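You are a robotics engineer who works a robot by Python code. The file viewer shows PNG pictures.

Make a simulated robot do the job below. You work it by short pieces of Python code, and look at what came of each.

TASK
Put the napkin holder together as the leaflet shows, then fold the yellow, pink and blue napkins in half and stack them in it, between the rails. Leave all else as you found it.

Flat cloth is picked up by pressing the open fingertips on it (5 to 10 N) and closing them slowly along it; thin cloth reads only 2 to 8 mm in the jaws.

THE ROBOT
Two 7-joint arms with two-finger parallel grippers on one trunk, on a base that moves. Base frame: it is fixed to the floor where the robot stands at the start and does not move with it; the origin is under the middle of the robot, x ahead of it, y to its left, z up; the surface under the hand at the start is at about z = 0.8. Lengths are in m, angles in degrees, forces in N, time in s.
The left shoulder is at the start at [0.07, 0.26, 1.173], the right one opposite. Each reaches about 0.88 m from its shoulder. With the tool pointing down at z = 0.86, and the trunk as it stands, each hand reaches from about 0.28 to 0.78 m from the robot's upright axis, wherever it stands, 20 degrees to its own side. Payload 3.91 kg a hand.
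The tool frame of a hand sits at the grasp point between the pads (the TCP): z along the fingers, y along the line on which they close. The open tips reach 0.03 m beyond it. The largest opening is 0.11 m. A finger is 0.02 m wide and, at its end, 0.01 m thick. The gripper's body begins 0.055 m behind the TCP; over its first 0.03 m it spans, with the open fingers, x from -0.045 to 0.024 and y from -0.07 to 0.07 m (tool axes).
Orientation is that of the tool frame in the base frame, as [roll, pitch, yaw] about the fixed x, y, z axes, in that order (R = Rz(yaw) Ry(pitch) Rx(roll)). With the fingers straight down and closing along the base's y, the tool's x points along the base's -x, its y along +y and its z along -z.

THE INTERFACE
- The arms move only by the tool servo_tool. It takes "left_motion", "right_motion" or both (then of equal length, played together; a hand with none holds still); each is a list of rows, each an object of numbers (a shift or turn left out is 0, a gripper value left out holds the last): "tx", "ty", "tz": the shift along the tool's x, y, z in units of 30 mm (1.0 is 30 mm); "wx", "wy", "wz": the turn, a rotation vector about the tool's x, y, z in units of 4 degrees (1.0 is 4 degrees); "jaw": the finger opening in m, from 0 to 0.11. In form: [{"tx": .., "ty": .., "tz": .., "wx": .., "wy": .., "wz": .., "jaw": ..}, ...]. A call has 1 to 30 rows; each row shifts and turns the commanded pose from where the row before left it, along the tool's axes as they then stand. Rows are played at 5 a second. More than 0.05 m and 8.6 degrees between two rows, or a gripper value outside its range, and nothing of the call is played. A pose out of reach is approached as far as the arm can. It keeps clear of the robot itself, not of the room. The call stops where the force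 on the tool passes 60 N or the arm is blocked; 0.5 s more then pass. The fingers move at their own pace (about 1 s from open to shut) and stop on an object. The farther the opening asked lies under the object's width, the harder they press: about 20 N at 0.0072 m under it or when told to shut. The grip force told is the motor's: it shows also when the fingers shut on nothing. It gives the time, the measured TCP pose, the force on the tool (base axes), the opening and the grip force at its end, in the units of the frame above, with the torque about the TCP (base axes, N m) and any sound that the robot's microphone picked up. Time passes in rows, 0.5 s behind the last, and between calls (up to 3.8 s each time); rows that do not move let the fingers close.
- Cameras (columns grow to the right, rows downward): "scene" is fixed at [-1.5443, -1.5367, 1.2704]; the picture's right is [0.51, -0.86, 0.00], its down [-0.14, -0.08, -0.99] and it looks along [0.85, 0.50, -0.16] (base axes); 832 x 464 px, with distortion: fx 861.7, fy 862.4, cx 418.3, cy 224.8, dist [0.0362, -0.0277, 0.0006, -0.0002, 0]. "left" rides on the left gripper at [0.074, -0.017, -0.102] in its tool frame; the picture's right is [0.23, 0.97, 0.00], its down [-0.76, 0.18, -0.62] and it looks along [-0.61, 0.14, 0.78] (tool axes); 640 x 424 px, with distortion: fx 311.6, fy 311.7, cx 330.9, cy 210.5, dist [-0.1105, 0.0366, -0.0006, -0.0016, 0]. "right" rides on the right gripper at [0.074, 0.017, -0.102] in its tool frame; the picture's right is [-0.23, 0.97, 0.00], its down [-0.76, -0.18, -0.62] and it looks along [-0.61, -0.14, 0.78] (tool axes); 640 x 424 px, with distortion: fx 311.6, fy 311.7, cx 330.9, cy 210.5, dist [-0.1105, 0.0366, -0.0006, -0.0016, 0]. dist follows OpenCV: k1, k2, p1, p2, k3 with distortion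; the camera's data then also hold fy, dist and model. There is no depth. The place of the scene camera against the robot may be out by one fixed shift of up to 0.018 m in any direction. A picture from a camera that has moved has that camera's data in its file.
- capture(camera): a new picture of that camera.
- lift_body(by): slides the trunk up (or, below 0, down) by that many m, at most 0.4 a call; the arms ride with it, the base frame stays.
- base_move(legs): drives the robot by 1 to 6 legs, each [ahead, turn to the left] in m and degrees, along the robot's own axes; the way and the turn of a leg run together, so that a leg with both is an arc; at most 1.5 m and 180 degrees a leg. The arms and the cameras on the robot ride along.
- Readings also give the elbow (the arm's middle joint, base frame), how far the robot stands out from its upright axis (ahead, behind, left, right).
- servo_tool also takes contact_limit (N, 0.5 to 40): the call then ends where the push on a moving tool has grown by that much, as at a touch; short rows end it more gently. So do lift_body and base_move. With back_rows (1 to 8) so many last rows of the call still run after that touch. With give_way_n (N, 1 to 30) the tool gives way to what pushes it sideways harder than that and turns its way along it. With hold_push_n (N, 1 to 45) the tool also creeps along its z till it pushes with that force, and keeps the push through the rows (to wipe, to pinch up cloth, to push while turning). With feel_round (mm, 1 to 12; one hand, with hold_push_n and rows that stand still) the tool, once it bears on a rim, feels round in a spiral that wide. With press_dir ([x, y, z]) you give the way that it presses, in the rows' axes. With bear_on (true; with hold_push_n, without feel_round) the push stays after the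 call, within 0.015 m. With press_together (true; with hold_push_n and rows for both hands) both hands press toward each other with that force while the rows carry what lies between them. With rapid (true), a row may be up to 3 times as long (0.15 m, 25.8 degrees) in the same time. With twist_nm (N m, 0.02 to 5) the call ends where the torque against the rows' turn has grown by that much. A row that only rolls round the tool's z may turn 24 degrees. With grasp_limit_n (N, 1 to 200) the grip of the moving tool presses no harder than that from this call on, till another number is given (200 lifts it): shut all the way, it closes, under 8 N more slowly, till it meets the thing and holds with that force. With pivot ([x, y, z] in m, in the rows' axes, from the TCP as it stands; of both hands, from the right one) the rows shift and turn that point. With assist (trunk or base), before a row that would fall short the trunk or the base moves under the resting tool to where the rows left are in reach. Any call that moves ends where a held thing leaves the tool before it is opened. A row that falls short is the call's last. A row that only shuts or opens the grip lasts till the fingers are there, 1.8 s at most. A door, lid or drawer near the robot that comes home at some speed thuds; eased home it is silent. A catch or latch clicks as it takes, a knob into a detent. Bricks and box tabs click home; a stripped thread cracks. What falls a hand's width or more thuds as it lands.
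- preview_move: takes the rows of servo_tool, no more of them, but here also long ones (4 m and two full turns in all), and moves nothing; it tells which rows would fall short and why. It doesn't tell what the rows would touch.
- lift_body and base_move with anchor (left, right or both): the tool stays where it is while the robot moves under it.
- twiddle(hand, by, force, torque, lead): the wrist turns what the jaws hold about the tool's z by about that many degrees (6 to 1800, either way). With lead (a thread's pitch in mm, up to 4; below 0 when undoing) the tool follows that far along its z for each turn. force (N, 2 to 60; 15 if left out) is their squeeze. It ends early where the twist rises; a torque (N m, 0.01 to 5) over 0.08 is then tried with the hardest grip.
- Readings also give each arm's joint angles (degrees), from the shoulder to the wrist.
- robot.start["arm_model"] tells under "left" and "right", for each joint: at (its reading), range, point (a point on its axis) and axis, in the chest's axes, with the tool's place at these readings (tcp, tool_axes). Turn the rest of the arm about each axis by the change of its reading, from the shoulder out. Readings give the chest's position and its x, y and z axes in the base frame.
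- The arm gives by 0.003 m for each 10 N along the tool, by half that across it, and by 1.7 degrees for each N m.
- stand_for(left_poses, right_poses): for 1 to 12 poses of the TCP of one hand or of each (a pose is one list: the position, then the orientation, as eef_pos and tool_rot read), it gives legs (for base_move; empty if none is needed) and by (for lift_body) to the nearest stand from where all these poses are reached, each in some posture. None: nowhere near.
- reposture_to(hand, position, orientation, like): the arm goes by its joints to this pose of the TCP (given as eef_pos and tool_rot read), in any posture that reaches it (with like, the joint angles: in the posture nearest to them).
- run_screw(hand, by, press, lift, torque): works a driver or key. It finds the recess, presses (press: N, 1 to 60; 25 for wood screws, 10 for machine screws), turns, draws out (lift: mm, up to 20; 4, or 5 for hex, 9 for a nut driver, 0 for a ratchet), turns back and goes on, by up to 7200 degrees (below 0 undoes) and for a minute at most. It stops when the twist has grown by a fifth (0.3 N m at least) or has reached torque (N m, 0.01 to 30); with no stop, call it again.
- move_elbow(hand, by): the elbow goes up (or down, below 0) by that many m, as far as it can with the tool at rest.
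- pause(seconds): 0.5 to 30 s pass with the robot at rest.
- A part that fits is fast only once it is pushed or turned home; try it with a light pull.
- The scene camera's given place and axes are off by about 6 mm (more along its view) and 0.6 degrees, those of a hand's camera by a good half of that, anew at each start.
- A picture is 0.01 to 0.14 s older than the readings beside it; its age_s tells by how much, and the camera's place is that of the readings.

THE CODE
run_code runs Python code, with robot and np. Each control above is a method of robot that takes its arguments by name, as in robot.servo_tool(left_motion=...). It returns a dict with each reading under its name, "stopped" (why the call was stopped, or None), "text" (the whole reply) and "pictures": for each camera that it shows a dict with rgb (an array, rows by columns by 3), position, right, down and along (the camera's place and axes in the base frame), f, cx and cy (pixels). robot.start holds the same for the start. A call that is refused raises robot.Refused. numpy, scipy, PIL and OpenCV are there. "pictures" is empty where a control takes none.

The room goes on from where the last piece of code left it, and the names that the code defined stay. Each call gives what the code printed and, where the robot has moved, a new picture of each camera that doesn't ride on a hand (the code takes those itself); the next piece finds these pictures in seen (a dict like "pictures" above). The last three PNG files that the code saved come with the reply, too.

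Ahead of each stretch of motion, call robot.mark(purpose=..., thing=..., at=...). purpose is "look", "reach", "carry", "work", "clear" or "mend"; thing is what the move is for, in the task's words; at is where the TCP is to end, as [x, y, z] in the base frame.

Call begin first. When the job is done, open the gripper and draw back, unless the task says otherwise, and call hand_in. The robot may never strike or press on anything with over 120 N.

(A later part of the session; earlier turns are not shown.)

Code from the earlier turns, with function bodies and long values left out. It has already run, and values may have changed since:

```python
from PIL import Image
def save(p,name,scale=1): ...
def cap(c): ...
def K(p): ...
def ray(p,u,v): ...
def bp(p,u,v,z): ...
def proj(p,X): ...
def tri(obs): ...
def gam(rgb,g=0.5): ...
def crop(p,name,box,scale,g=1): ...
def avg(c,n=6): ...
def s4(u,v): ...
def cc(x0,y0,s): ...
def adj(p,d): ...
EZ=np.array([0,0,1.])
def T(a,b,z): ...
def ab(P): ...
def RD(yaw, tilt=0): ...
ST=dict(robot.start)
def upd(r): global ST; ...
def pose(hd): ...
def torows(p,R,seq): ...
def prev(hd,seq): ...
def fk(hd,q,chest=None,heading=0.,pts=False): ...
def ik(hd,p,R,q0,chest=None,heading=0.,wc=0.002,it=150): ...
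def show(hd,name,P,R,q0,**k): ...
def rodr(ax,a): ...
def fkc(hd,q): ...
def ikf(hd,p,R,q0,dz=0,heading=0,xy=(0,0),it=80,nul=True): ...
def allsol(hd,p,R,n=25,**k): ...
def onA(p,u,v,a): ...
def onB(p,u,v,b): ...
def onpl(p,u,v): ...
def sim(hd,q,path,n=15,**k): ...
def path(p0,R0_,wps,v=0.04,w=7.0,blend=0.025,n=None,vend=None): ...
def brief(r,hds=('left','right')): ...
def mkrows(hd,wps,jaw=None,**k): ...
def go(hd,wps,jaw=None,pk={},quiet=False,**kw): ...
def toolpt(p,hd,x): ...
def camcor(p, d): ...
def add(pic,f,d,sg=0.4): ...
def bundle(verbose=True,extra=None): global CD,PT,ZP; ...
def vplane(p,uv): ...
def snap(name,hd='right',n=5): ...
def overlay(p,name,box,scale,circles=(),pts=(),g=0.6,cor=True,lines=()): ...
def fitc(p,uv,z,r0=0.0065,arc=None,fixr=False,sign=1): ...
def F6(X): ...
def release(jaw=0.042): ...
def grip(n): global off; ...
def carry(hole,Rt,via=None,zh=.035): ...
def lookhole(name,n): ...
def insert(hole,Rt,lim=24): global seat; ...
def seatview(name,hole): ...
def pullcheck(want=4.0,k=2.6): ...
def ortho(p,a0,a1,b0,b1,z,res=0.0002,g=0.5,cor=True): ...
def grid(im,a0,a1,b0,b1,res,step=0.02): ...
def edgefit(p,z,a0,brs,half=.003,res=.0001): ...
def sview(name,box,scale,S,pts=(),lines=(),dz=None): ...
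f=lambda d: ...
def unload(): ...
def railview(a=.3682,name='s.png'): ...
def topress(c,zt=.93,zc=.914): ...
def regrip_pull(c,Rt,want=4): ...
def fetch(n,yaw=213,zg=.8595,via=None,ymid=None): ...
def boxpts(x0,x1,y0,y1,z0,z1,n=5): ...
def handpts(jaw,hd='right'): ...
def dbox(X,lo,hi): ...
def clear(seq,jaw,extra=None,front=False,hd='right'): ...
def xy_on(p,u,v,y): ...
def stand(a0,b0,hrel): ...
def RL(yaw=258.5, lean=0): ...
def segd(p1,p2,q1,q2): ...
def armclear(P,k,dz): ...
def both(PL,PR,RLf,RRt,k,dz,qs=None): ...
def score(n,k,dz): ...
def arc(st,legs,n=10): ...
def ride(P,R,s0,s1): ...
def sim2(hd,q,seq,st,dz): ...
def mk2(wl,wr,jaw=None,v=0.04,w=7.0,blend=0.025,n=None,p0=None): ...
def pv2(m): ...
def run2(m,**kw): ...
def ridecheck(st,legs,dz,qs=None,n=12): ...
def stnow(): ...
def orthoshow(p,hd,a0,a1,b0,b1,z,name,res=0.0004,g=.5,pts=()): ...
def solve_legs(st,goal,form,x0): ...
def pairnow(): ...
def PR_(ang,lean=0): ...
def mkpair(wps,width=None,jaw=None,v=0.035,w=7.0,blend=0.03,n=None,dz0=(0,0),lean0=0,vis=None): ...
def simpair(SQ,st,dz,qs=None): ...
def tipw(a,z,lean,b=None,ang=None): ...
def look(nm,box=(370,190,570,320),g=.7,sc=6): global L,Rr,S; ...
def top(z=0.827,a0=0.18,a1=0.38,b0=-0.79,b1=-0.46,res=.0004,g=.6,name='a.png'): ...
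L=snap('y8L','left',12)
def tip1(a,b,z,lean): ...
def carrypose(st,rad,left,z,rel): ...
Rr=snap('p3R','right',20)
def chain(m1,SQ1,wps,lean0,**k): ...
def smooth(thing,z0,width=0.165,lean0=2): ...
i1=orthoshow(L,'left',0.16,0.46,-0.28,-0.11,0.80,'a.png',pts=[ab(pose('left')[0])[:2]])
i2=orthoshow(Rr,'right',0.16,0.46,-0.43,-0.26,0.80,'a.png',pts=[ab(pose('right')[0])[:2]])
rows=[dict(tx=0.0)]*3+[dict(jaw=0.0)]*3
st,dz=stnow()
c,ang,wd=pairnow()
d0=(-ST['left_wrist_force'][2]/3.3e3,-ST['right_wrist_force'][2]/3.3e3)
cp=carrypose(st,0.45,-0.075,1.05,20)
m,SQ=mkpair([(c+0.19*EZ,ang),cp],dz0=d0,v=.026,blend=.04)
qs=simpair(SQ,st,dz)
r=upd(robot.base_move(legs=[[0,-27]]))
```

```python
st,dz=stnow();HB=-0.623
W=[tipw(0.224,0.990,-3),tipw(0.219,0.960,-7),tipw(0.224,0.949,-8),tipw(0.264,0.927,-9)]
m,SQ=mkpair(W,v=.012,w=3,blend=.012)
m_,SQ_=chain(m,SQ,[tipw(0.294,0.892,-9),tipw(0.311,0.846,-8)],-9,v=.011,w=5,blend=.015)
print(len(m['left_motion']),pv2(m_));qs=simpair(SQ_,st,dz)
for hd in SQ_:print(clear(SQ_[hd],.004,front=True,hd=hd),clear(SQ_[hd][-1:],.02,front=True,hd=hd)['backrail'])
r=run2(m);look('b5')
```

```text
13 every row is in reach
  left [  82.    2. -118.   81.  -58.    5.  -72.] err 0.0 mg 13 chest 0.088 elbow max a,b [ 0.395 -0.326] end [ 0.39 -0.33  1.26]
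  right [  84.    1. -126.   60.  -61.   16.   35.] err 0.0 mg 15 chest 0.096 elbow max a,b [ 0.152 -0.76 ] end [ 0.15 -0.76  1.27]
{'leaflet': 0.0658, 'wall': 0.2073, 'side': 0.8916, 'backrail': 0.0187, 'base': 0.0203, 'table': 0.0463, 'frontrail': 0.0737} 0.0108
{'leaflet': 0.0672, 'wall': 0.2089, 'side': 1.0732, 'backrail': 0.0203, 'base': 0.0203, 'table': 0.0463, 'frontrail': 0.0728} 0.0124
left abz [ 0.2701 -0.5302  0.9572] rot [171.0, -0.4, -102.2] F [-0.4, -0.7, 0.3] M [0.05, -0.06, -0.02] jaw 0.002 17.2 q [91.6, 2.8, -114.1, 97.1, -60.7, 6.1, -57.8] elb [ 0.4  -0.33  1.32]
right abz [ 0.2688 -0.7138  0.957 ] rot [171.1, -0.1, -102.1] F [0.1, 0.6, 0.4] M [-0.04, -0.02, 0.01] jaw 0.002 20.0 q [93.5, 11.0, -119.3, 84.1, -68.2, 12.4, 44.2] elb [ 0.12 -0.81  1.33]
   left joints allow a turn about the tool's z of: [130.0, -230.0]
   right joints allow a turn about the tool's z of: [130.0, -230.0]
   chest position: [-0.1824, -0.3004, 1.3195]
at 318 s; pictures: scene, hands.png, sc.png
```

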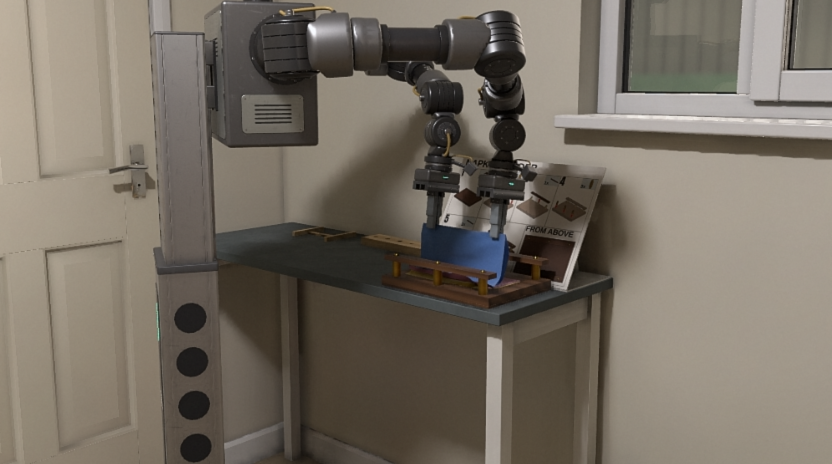

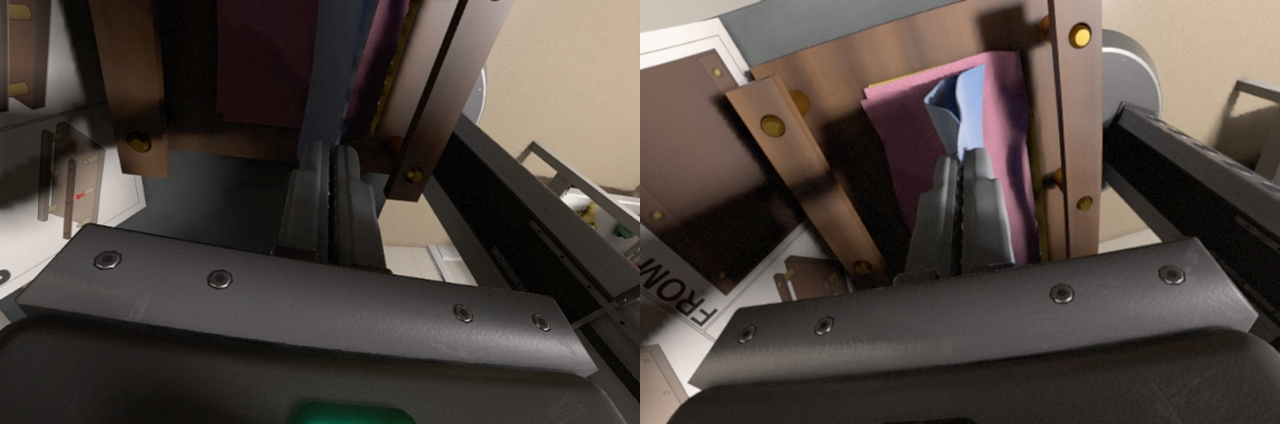

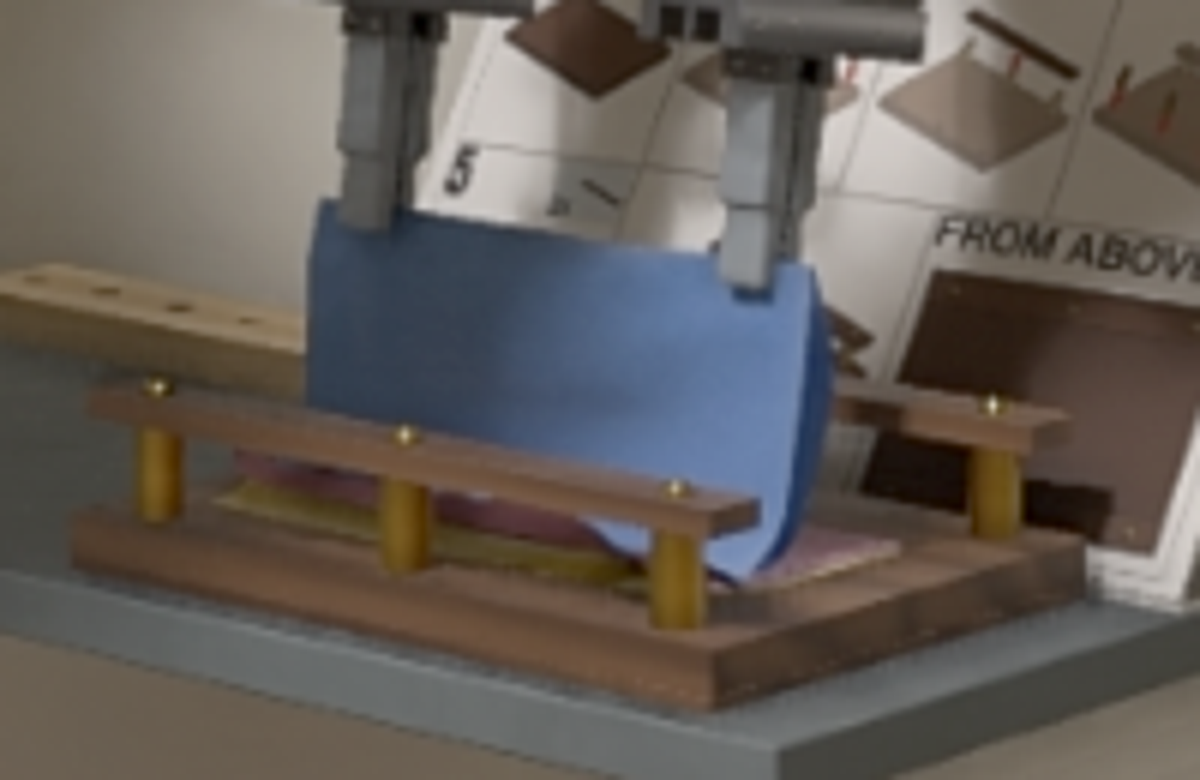

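```python
top(0.836)
crop(Rr,'b.png',(240,30,420,180),6,g=.6);crop(L,'c.png',(270,0,440,170),6,g=.45)
```

```text
at 318 s; pictures: a.png, b.png, c.png
```

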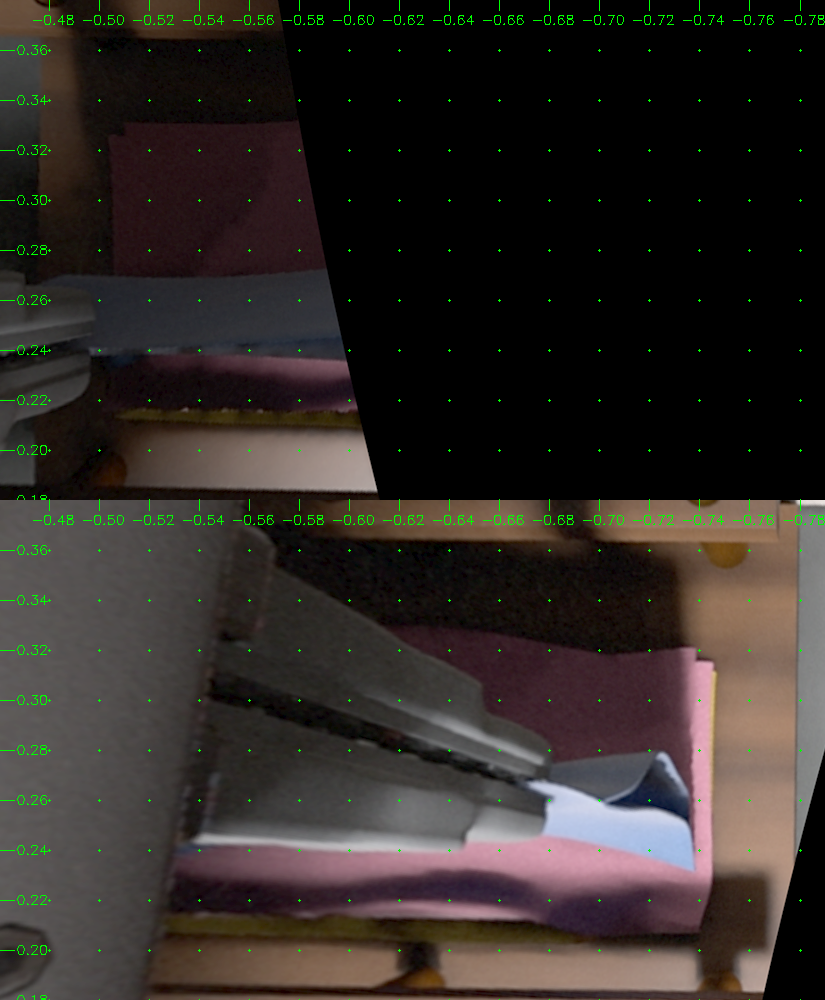

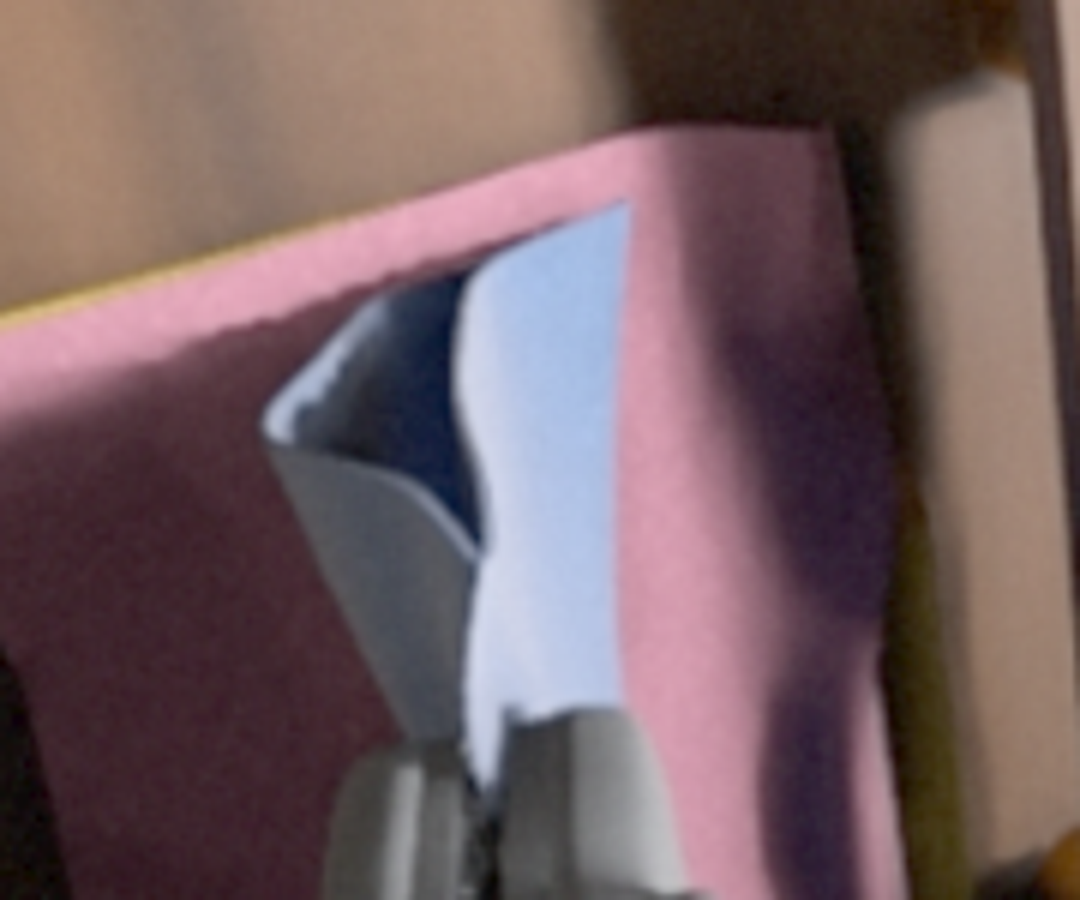

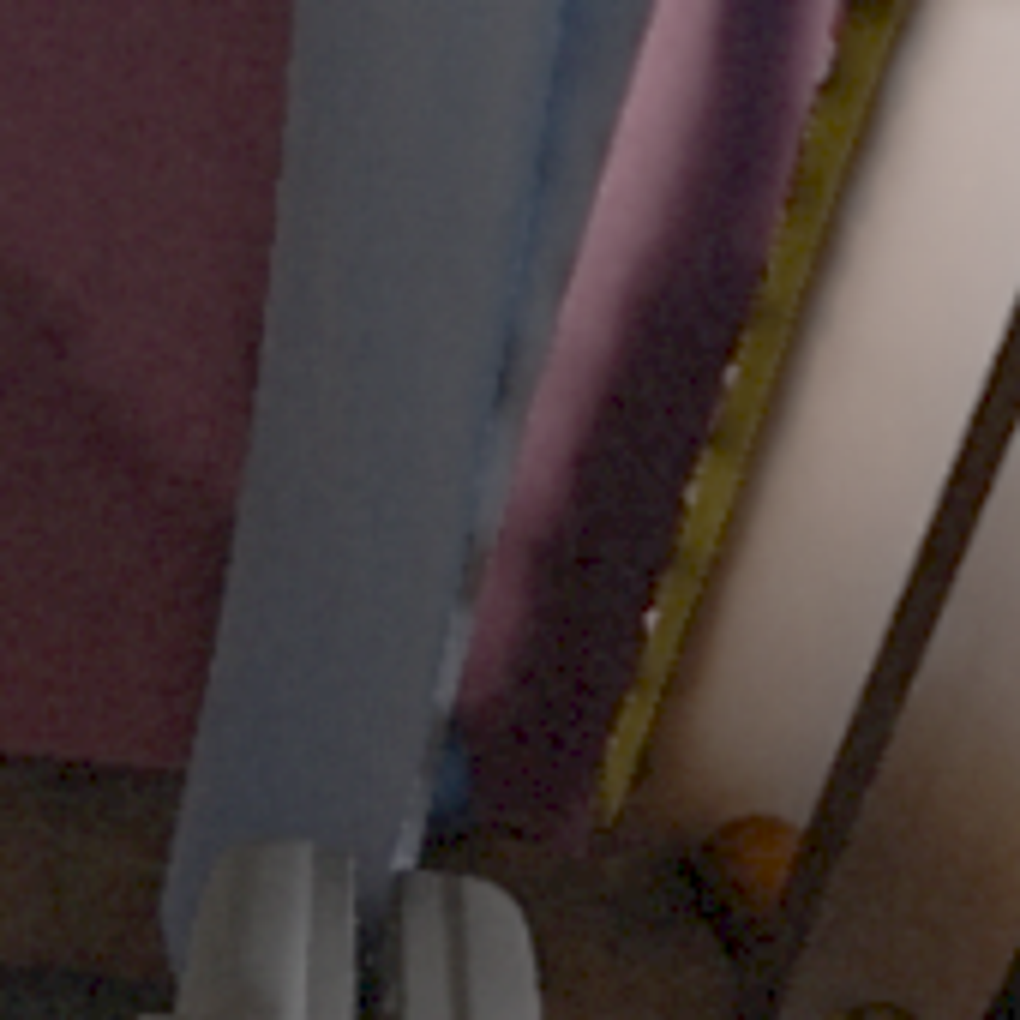

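```python
W=[tipw(0.252,0.962,-8),tipw(0.212,0.972,-7),tipw(0.211,0.949,-8),tipw(0.224,0.941,-9),tipw(0.264,0.906,-9)]
m,SQ=mkpair(W,v=.009,w=3,blend=.008,lean0=-9)
print(len(m['left_motion']),pv2(m))
robot.mark(purpose='mend',thing='blue napkin',at=list(map(float,SQ['right'][-1][0])))
r=run2(m);look('b6');top(0.84)
```

```text
22 every row is in reach
left abz [ 0.27   -0.5313  0.9367] rot [170.9, 0.2, -101.6] F [-0.5, -0.7, 0.6] M [0.01, -0.08, -0.03] jaw 0.002 17.1 q [89.6, 1.7, -116.1, 94.4, -59.4, 5.5, -58.6] elb [ 0.39 -0.34  1.3 ]
right abz [ 0.2679 -0.7152  0.937 ] rot [170.9, 0.1, -102.2] F [0.1, 0.8, 0.8] M [-0.04, -0.04, 0.01] jaw 0.002 19.8 q [91.1, 10.5, -120.1, 81.8, -67.1, 11.5, 42.9] elb [ 0.12 -0.81  1.31]
   left joints allow a turn about the tool's z of: [120.0, -240.0]
   right joints allow a turn about the tool's z of: [130.0, -220.0]
   chest position: [-0.1827, -0.3005, 1.3211]
at 323 s; pictures: scene, hands.png, sc.png, a.png
```

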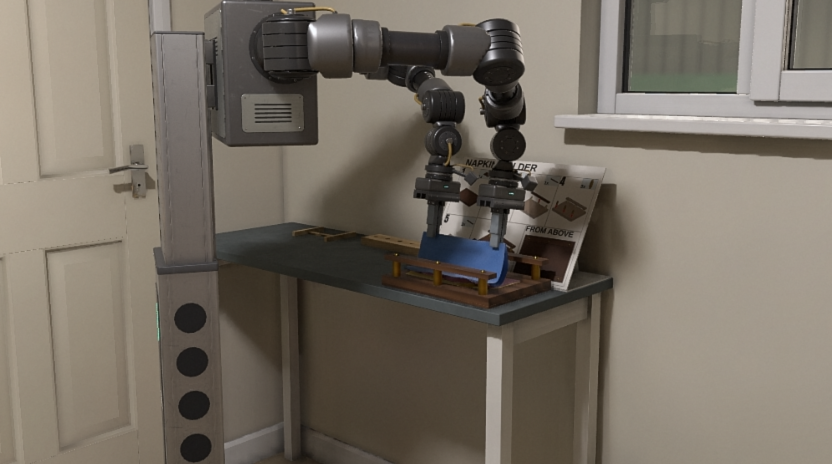

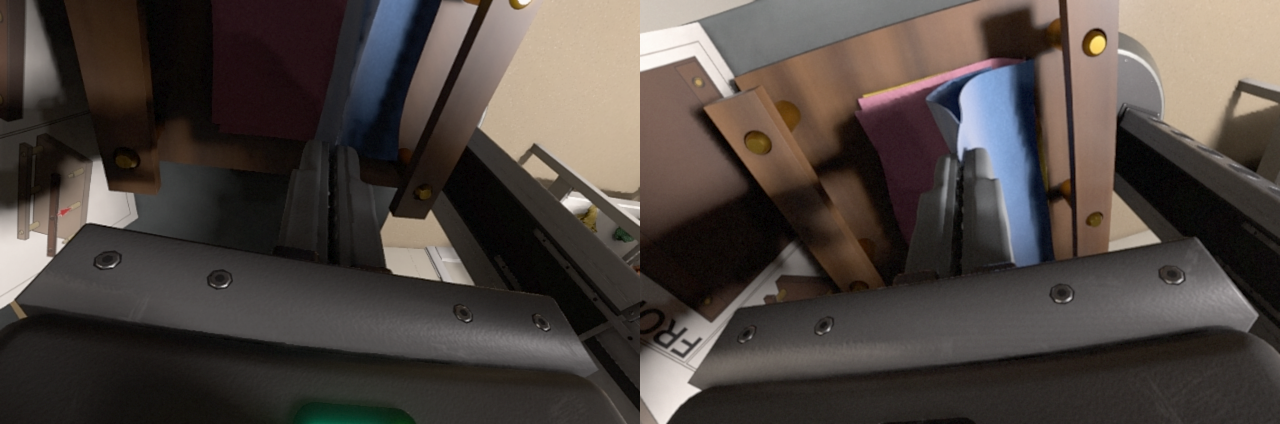

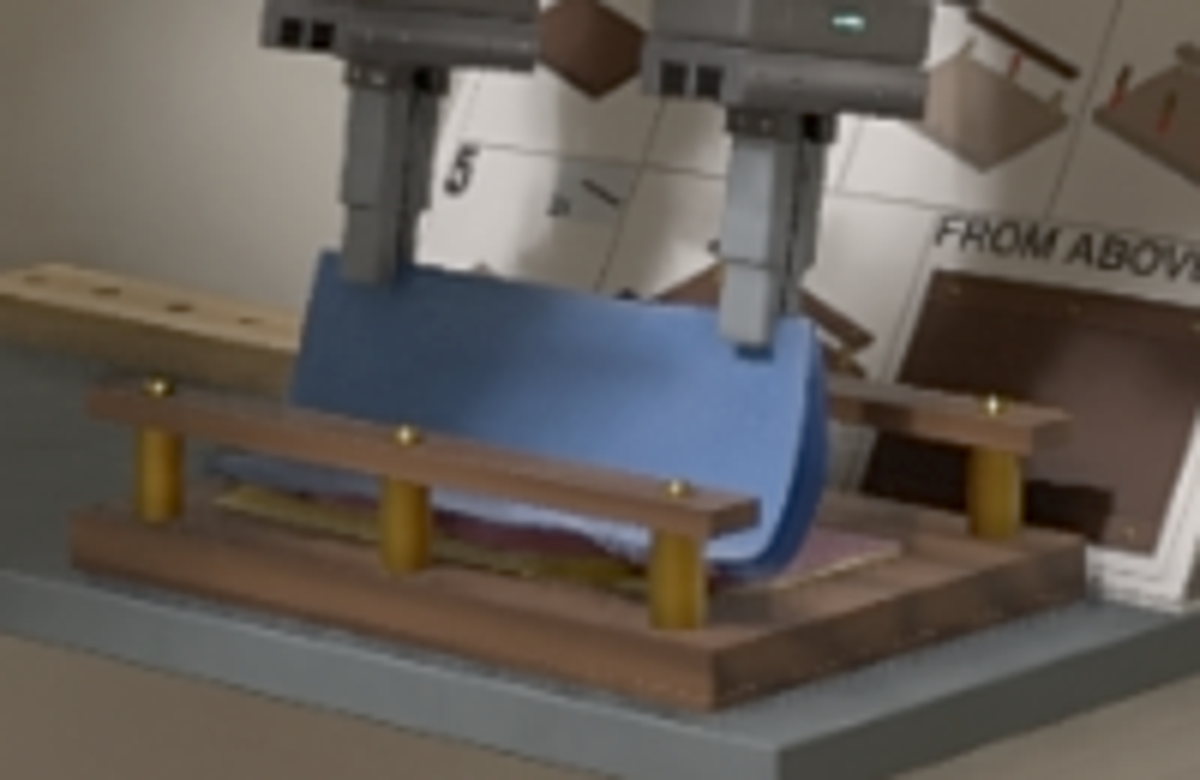

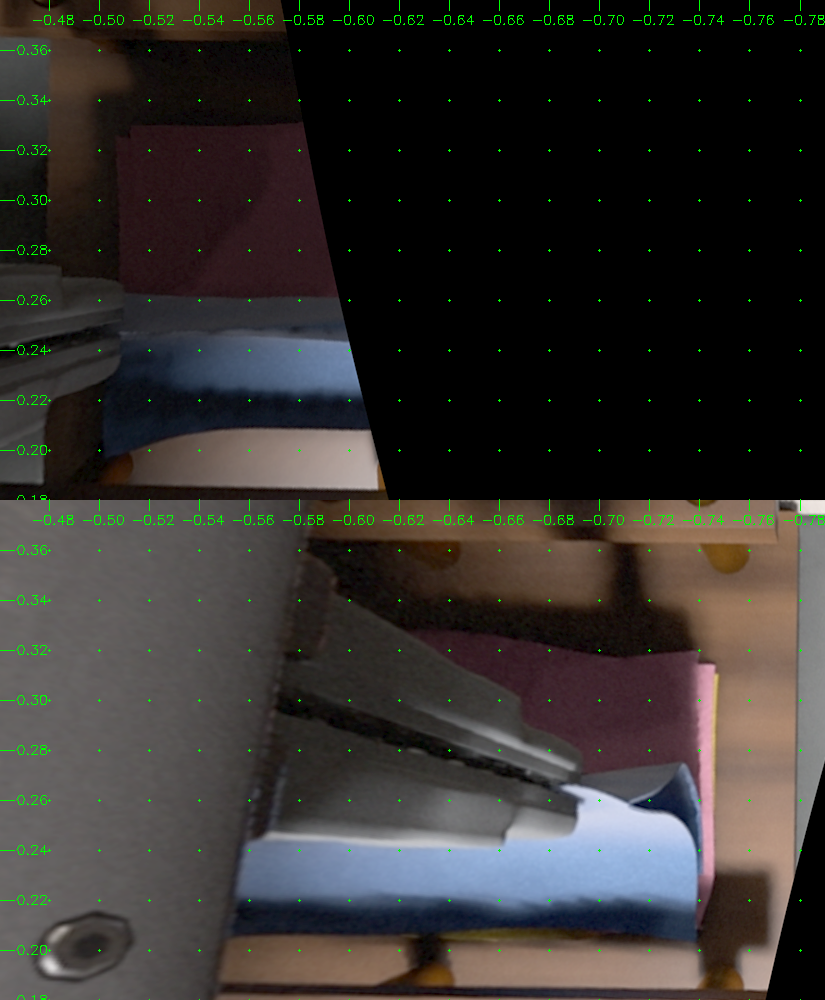

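```python
W=[tipw(0.292,0.880,-9),tipw(0.309,0.858,-9),tipw(0.312,0.844,-9)]
m,SQ=mkpair(W,v=.010,w=3,blend=.01,lean0=-9)
for hd in SQ:print(clear(SQ[hd],.004,front=True,hd=hd),clear(SQ[hd][-1:],.018,front=True,hd=hd)['backrail'])
robot.mark(purpose='carry',thing='blue napkin',at=list(map(float,SQ['right'][-1][0])))
r=run2(m);look('b7');top(0.84)
```

```text
{'leaflet': 0.0621, 'wall': 0.2045, 'side': 0.9056, 'backrail': 0.0173, 'base': 0.0181, 'table': 0.0441, 'frontrail': 0.0662} 0.0104
{'leaflet': 0.0635, 'wall': 0.2061, 'side': 1.0894, 'backrail': 0.0189, 'base': 0.0181, 'table': 0.0441, 'frontrail': 0.0644} 0.012
left abz [ 0.3179 -0.5317  0.8749] rot [170.9, 0.2, -102.1] F [-0.6, -0.2, 0.5] M [0.02, -0.09, -0.02] jaw 0.002 17.3 q [83.8, 1.4, -121.5, 80.1, -55.1, 7.7, -71.2] elb [ 0.39 -0.33  1.26]
right abz [ 0.3167 -0.7147  0.8749] rot [170.9, 0.1, -101.6] F [0.1, 0.3, 0.7] M [-0.04, -0.03, 0.01] jaw 0.002 19.4 q [83.2, 0.1, -125.8, 56.8, -63.5, 17.6, 31.8] elb [ 0.15 -0.75  1.26]
   left joints allow a turn about the tool's z of: [110.0, -260.0]
   right joints allow a turn about the tool's z of: [150.0, -220.0]
   chest position: [-0.1825, -0.3003, 1.3212]
at 325 s; pictures: scene, hands.png, sc.png, a.png
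```

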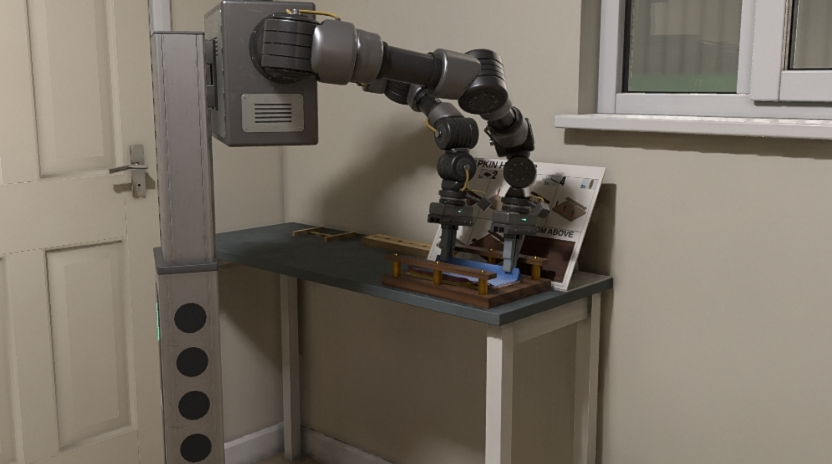

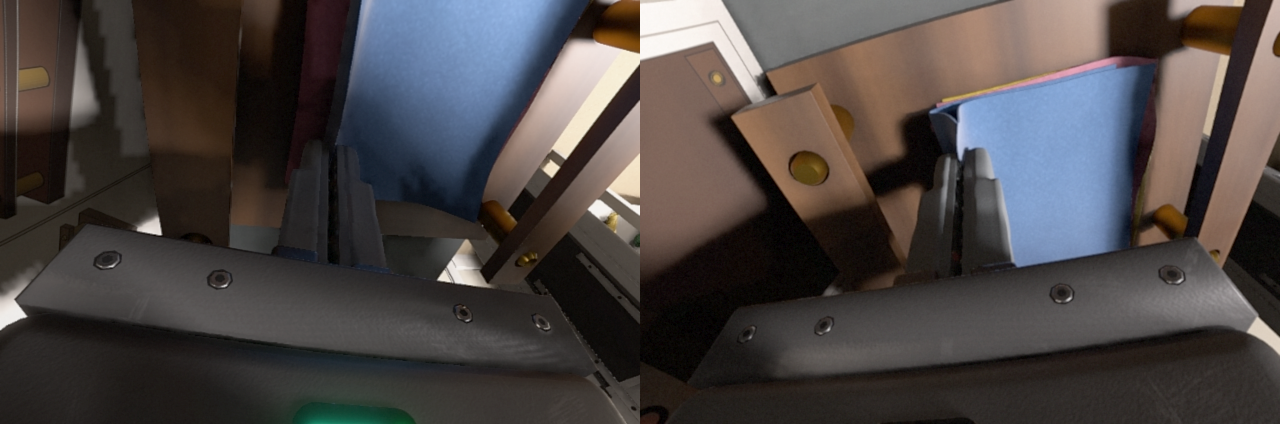

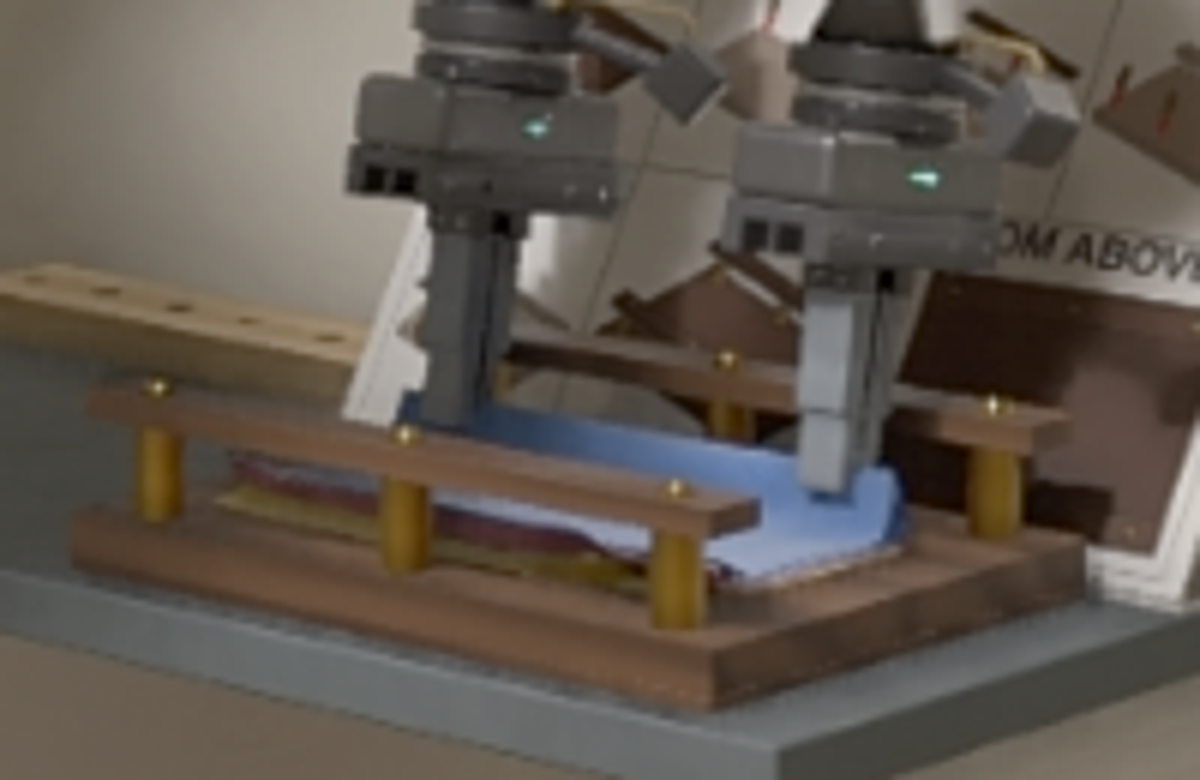

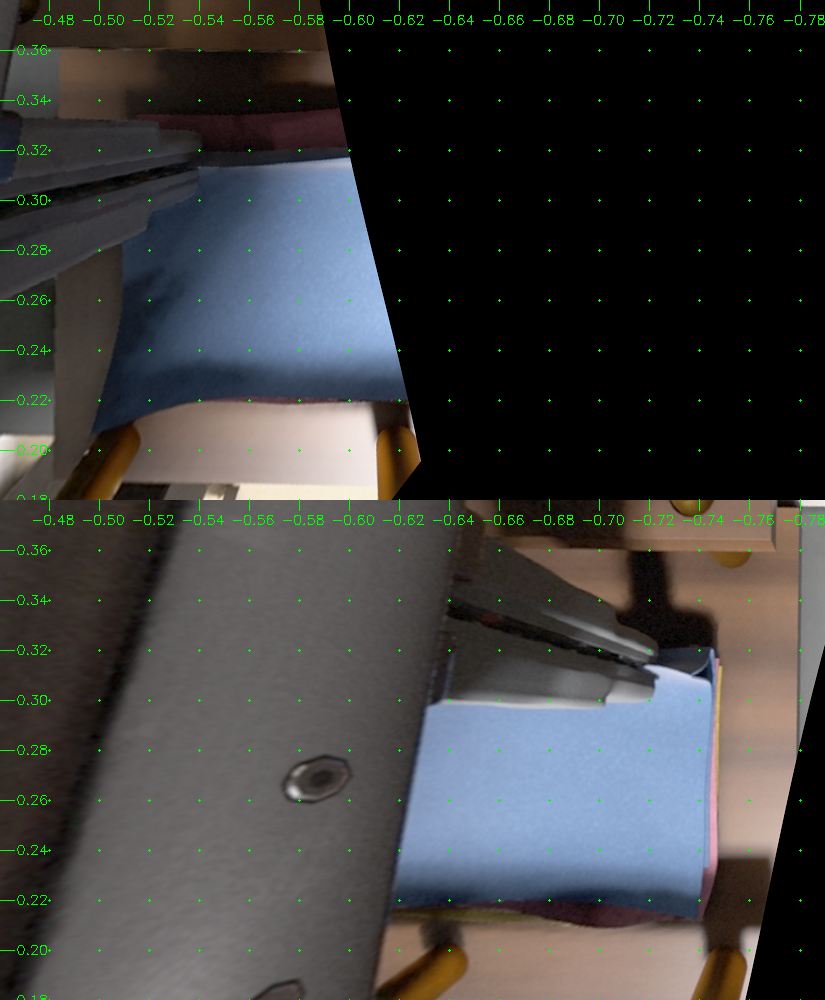

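```python
m,SQ=mkpair([tipw(0.315,0.868,-5),tipw(0.295,0.905,0)],v=.012,w=5,blend=.015,lean0=-9)
n=len(m['left_motion']);js=[0.018]*n
for k_ in m: m[k_]=[dict(jaw=0.018)]+[dict(r_,jaw=j) for r_,j in zip(m[k_],js)]
for hd in SQ:print([clear([s_],j,front=True,hd=hd)['backrail'] for s_,j in zip(SQ[hd],js)])
robot.mark(purpose='clear',thing='blue napkin',at=list(map(float,SQ['right'][-1][0])))
r=run2(m);look('b8',box=(400,240,530,300),sc=10);top(0.838)
```

```text
[0.01, 0.0099, 0.0172, 0.023, 0.0292, 0.038, 0.0454, 0.0479]
[0.0113, 0.0113, 0.0182, 0.0246, 0.0308, 0.0394, 0.0467, 0.0492]
left abz [ 0.2948 -0.5312  0.9359] rot [-179.8, -0.1, -102.0] F [-0.4, -0.2, 0.3] M [0.02, -0.06, 0.0] jaw 0.018 0.1 q [90.9, -0.1, -118.1, 95.1, -61.9, -1.8, -56.9] elb [ 0.39 -0.35  1.31]
right abz [ 0.2936 -0.7144  0.9355] rot [-179.7, -0.2, -102.1] F [0.0, 0.2, 0.3] M [-0.02, 0.0, -0.01] jaw 0.018 0.2 q [91.1, 12.5, -119.5, 84.8, -60.8, 3.2, 44.5] elb [ 0.12 -0.82  1.31]
   left joints allow a turn about the tool's z of: [130.0, -230.0]
   right joints allow a turn about the tool's z of: [130.0, -230.0]
   chest position: [-0.1827, -0.3005, 1.3222]
at 328 s; pictures: scene, hands.png, sc.png, a.png
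```

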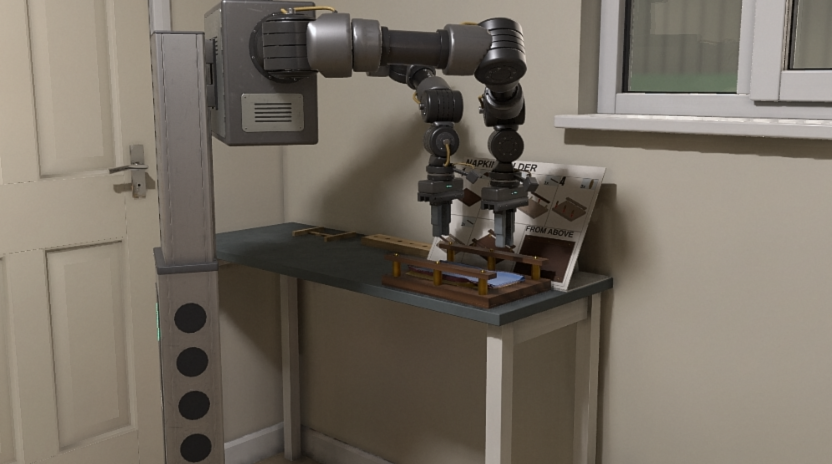

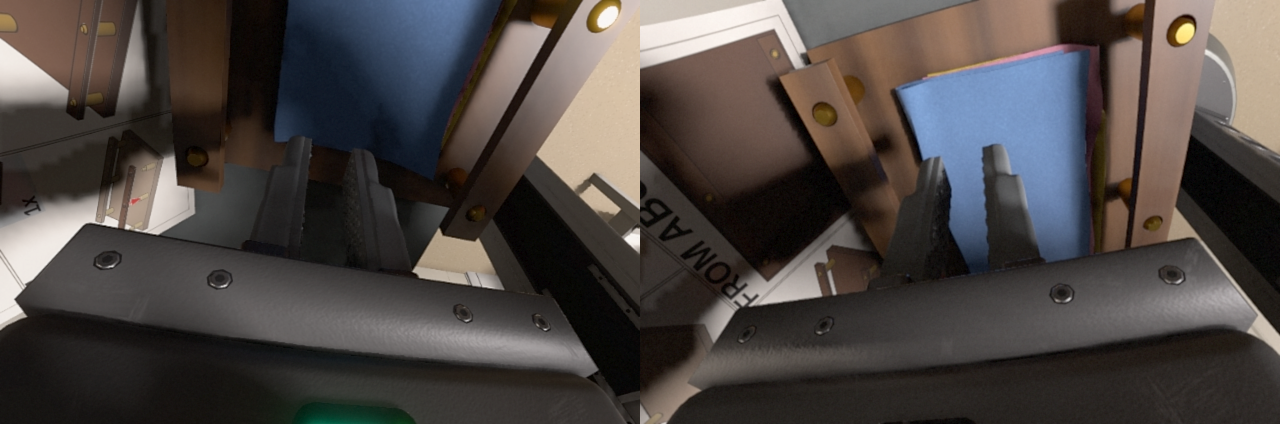

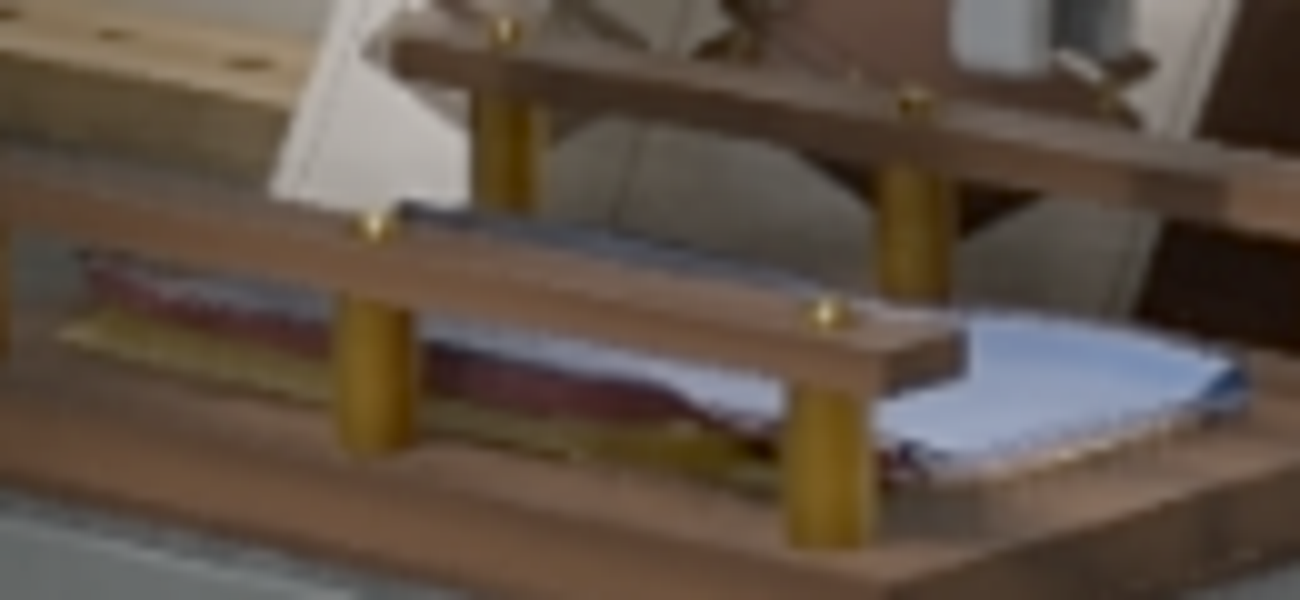

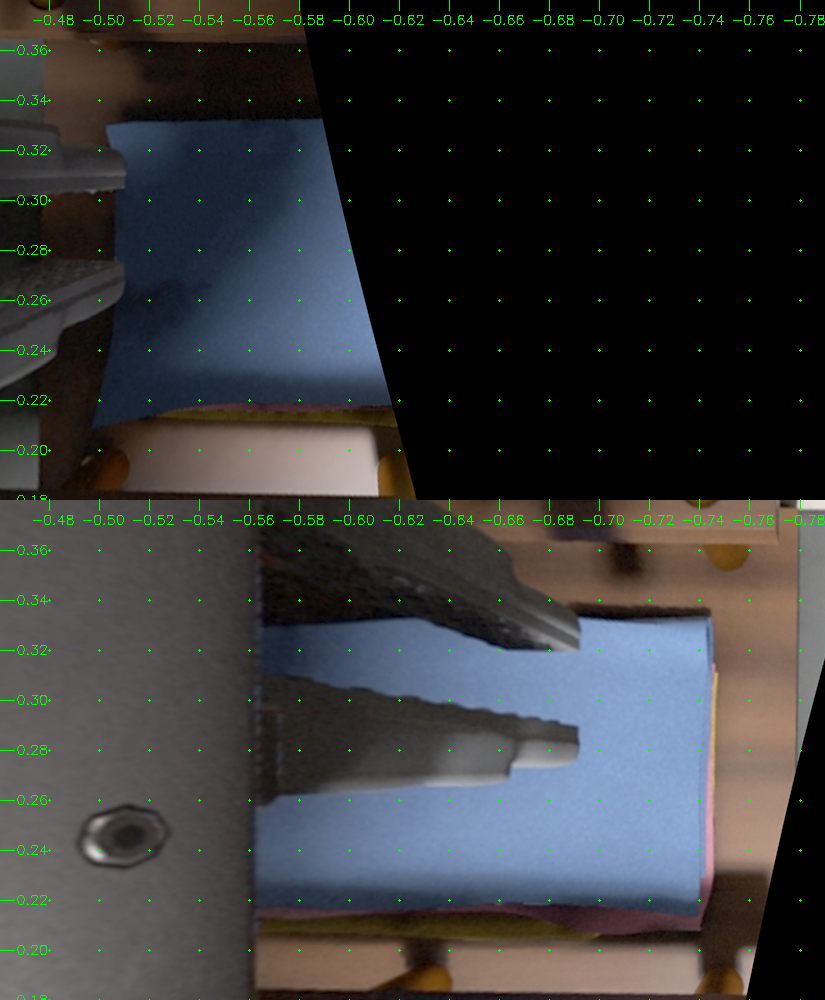

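```python
Rr=snap('b8R','right',20);crop(Rr,'a.png',(235,25,485,135),6,g=.6)
L=snap('b8L','left',20);crop(L,'b.png',(260,90,480,200),6.5,g=.4)
S=avg('scene',30);crop(S,'sc.png',(465,262,535,295),20,g=.8)
```

```text
at 328 s; pictures: a.png, b.png, sc.png
```

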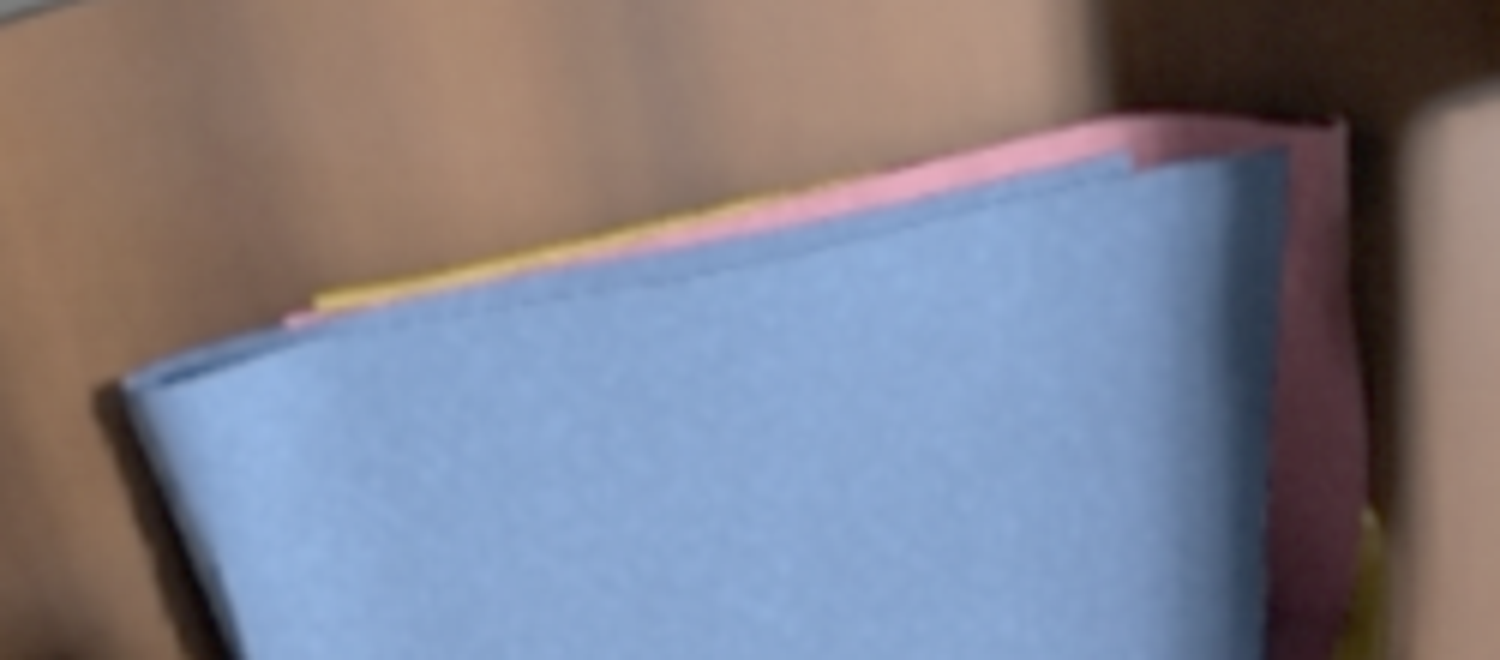

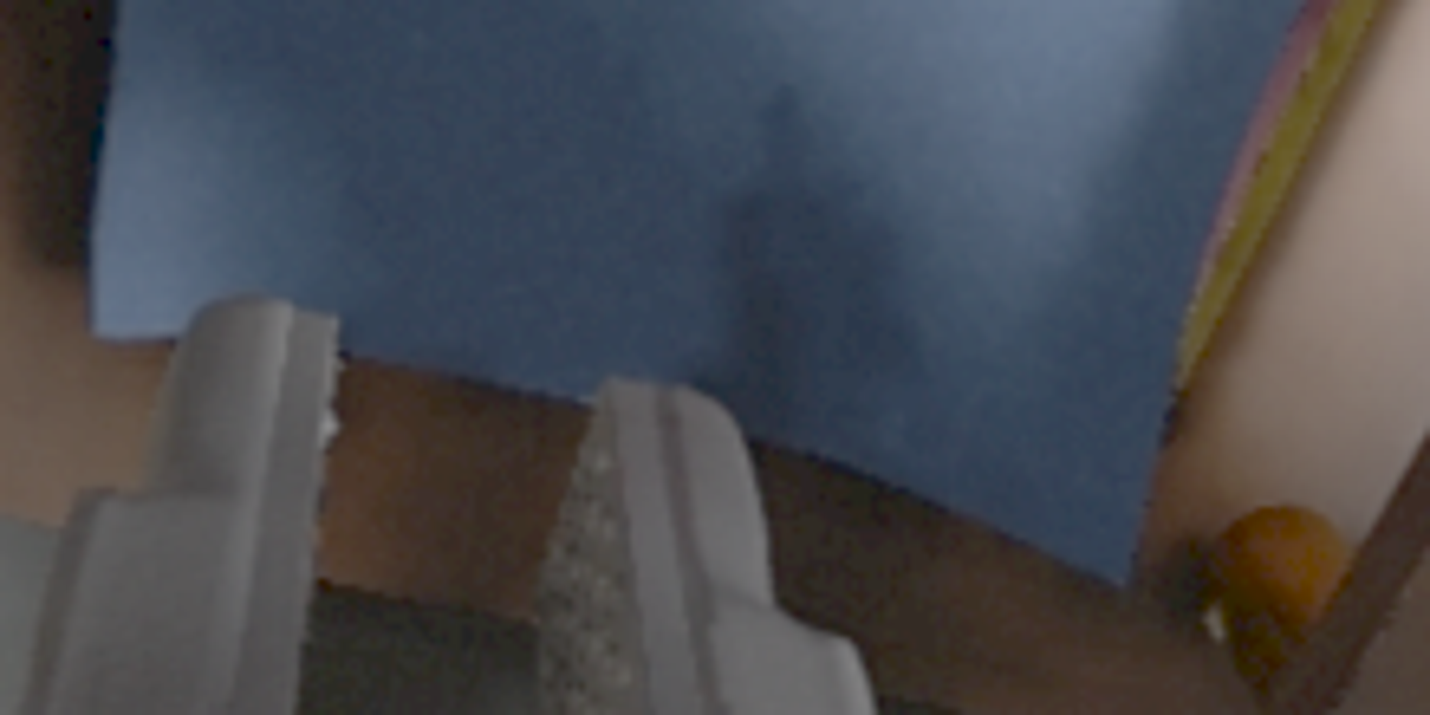

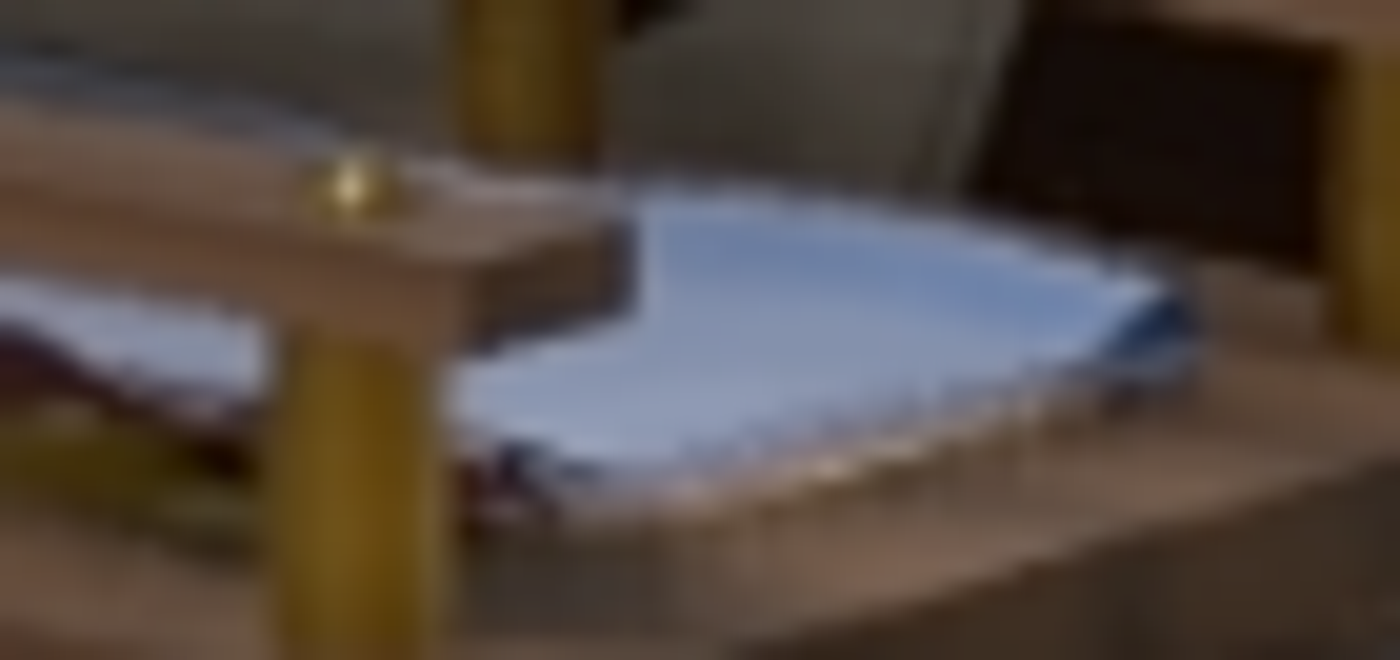

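```python
st,dz=stnow()
m,SQ=mkpair([(T(0.24,-0.62,1.05),-6)],width=0.20,v=.03,jaw=0.07)
print(len(m['left_motion']),pv2(m));qs=simpair(SQ,st,dz)
robot.mark(purpose='clear',thing='napkin holder',at=list(map(float,SQ['right'][-1][0])))
r=run2(m)
look('end',box=(370,225,570,320),sc=7);top(0.84,0.14,0.42,-0.80,-0.44,res=.0005)
```

```text
7 every row is in reach
  left [ 103.    0. -109.  110.  -68.    6.  -48.] err 0.0 mg 16 chest 0.09 elbow max a,b [ 0.386 -0.341] end [ 0.38 -0.34  1.4 ]
  right [ 104.   23. -113.  108.  -69.    6.   61.] err 0.0 mg 15 chest 0.13 elbow max a,b [ 0.115 -0.827] end [ 0.07 -0.87  1.39]
left abz [ 0.2513 -0.5202  1.0496] rot [179.8, 0.1, -107.5] F [-0.4, -0.3, 0.2] M [0.04, -0.05, 0.0] jaw 0.07 0.0 q [103.8, 0.2, -109.2, 110.5, -67.4, 6.7, -47.7] elb [ 0.38 -0.34  1.4 ]
right abz [ 0.2302 -0.7186  1.0506] rot [179.7, -0.2, -107.5] F [0.0, 0.1, 0.4] M [0.0, -0.02, -0.01] jaw 0.0697 0.1 q [103.8, 22.5, -113.2, 108.1, -69.6, 6.9, 61.0] elb [ 0.07 -0.87  1.4 ]
   left joints allow a turn about the tool's z of: [130.0, -220.0]
   right joints allow a turn about the tool's z of: [110.0, -240.0]
   chest position: [-0.1822, -0.3002, 1.3214]
at 330 s; pictures: scene, hands.png, sc.png, a.png
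```

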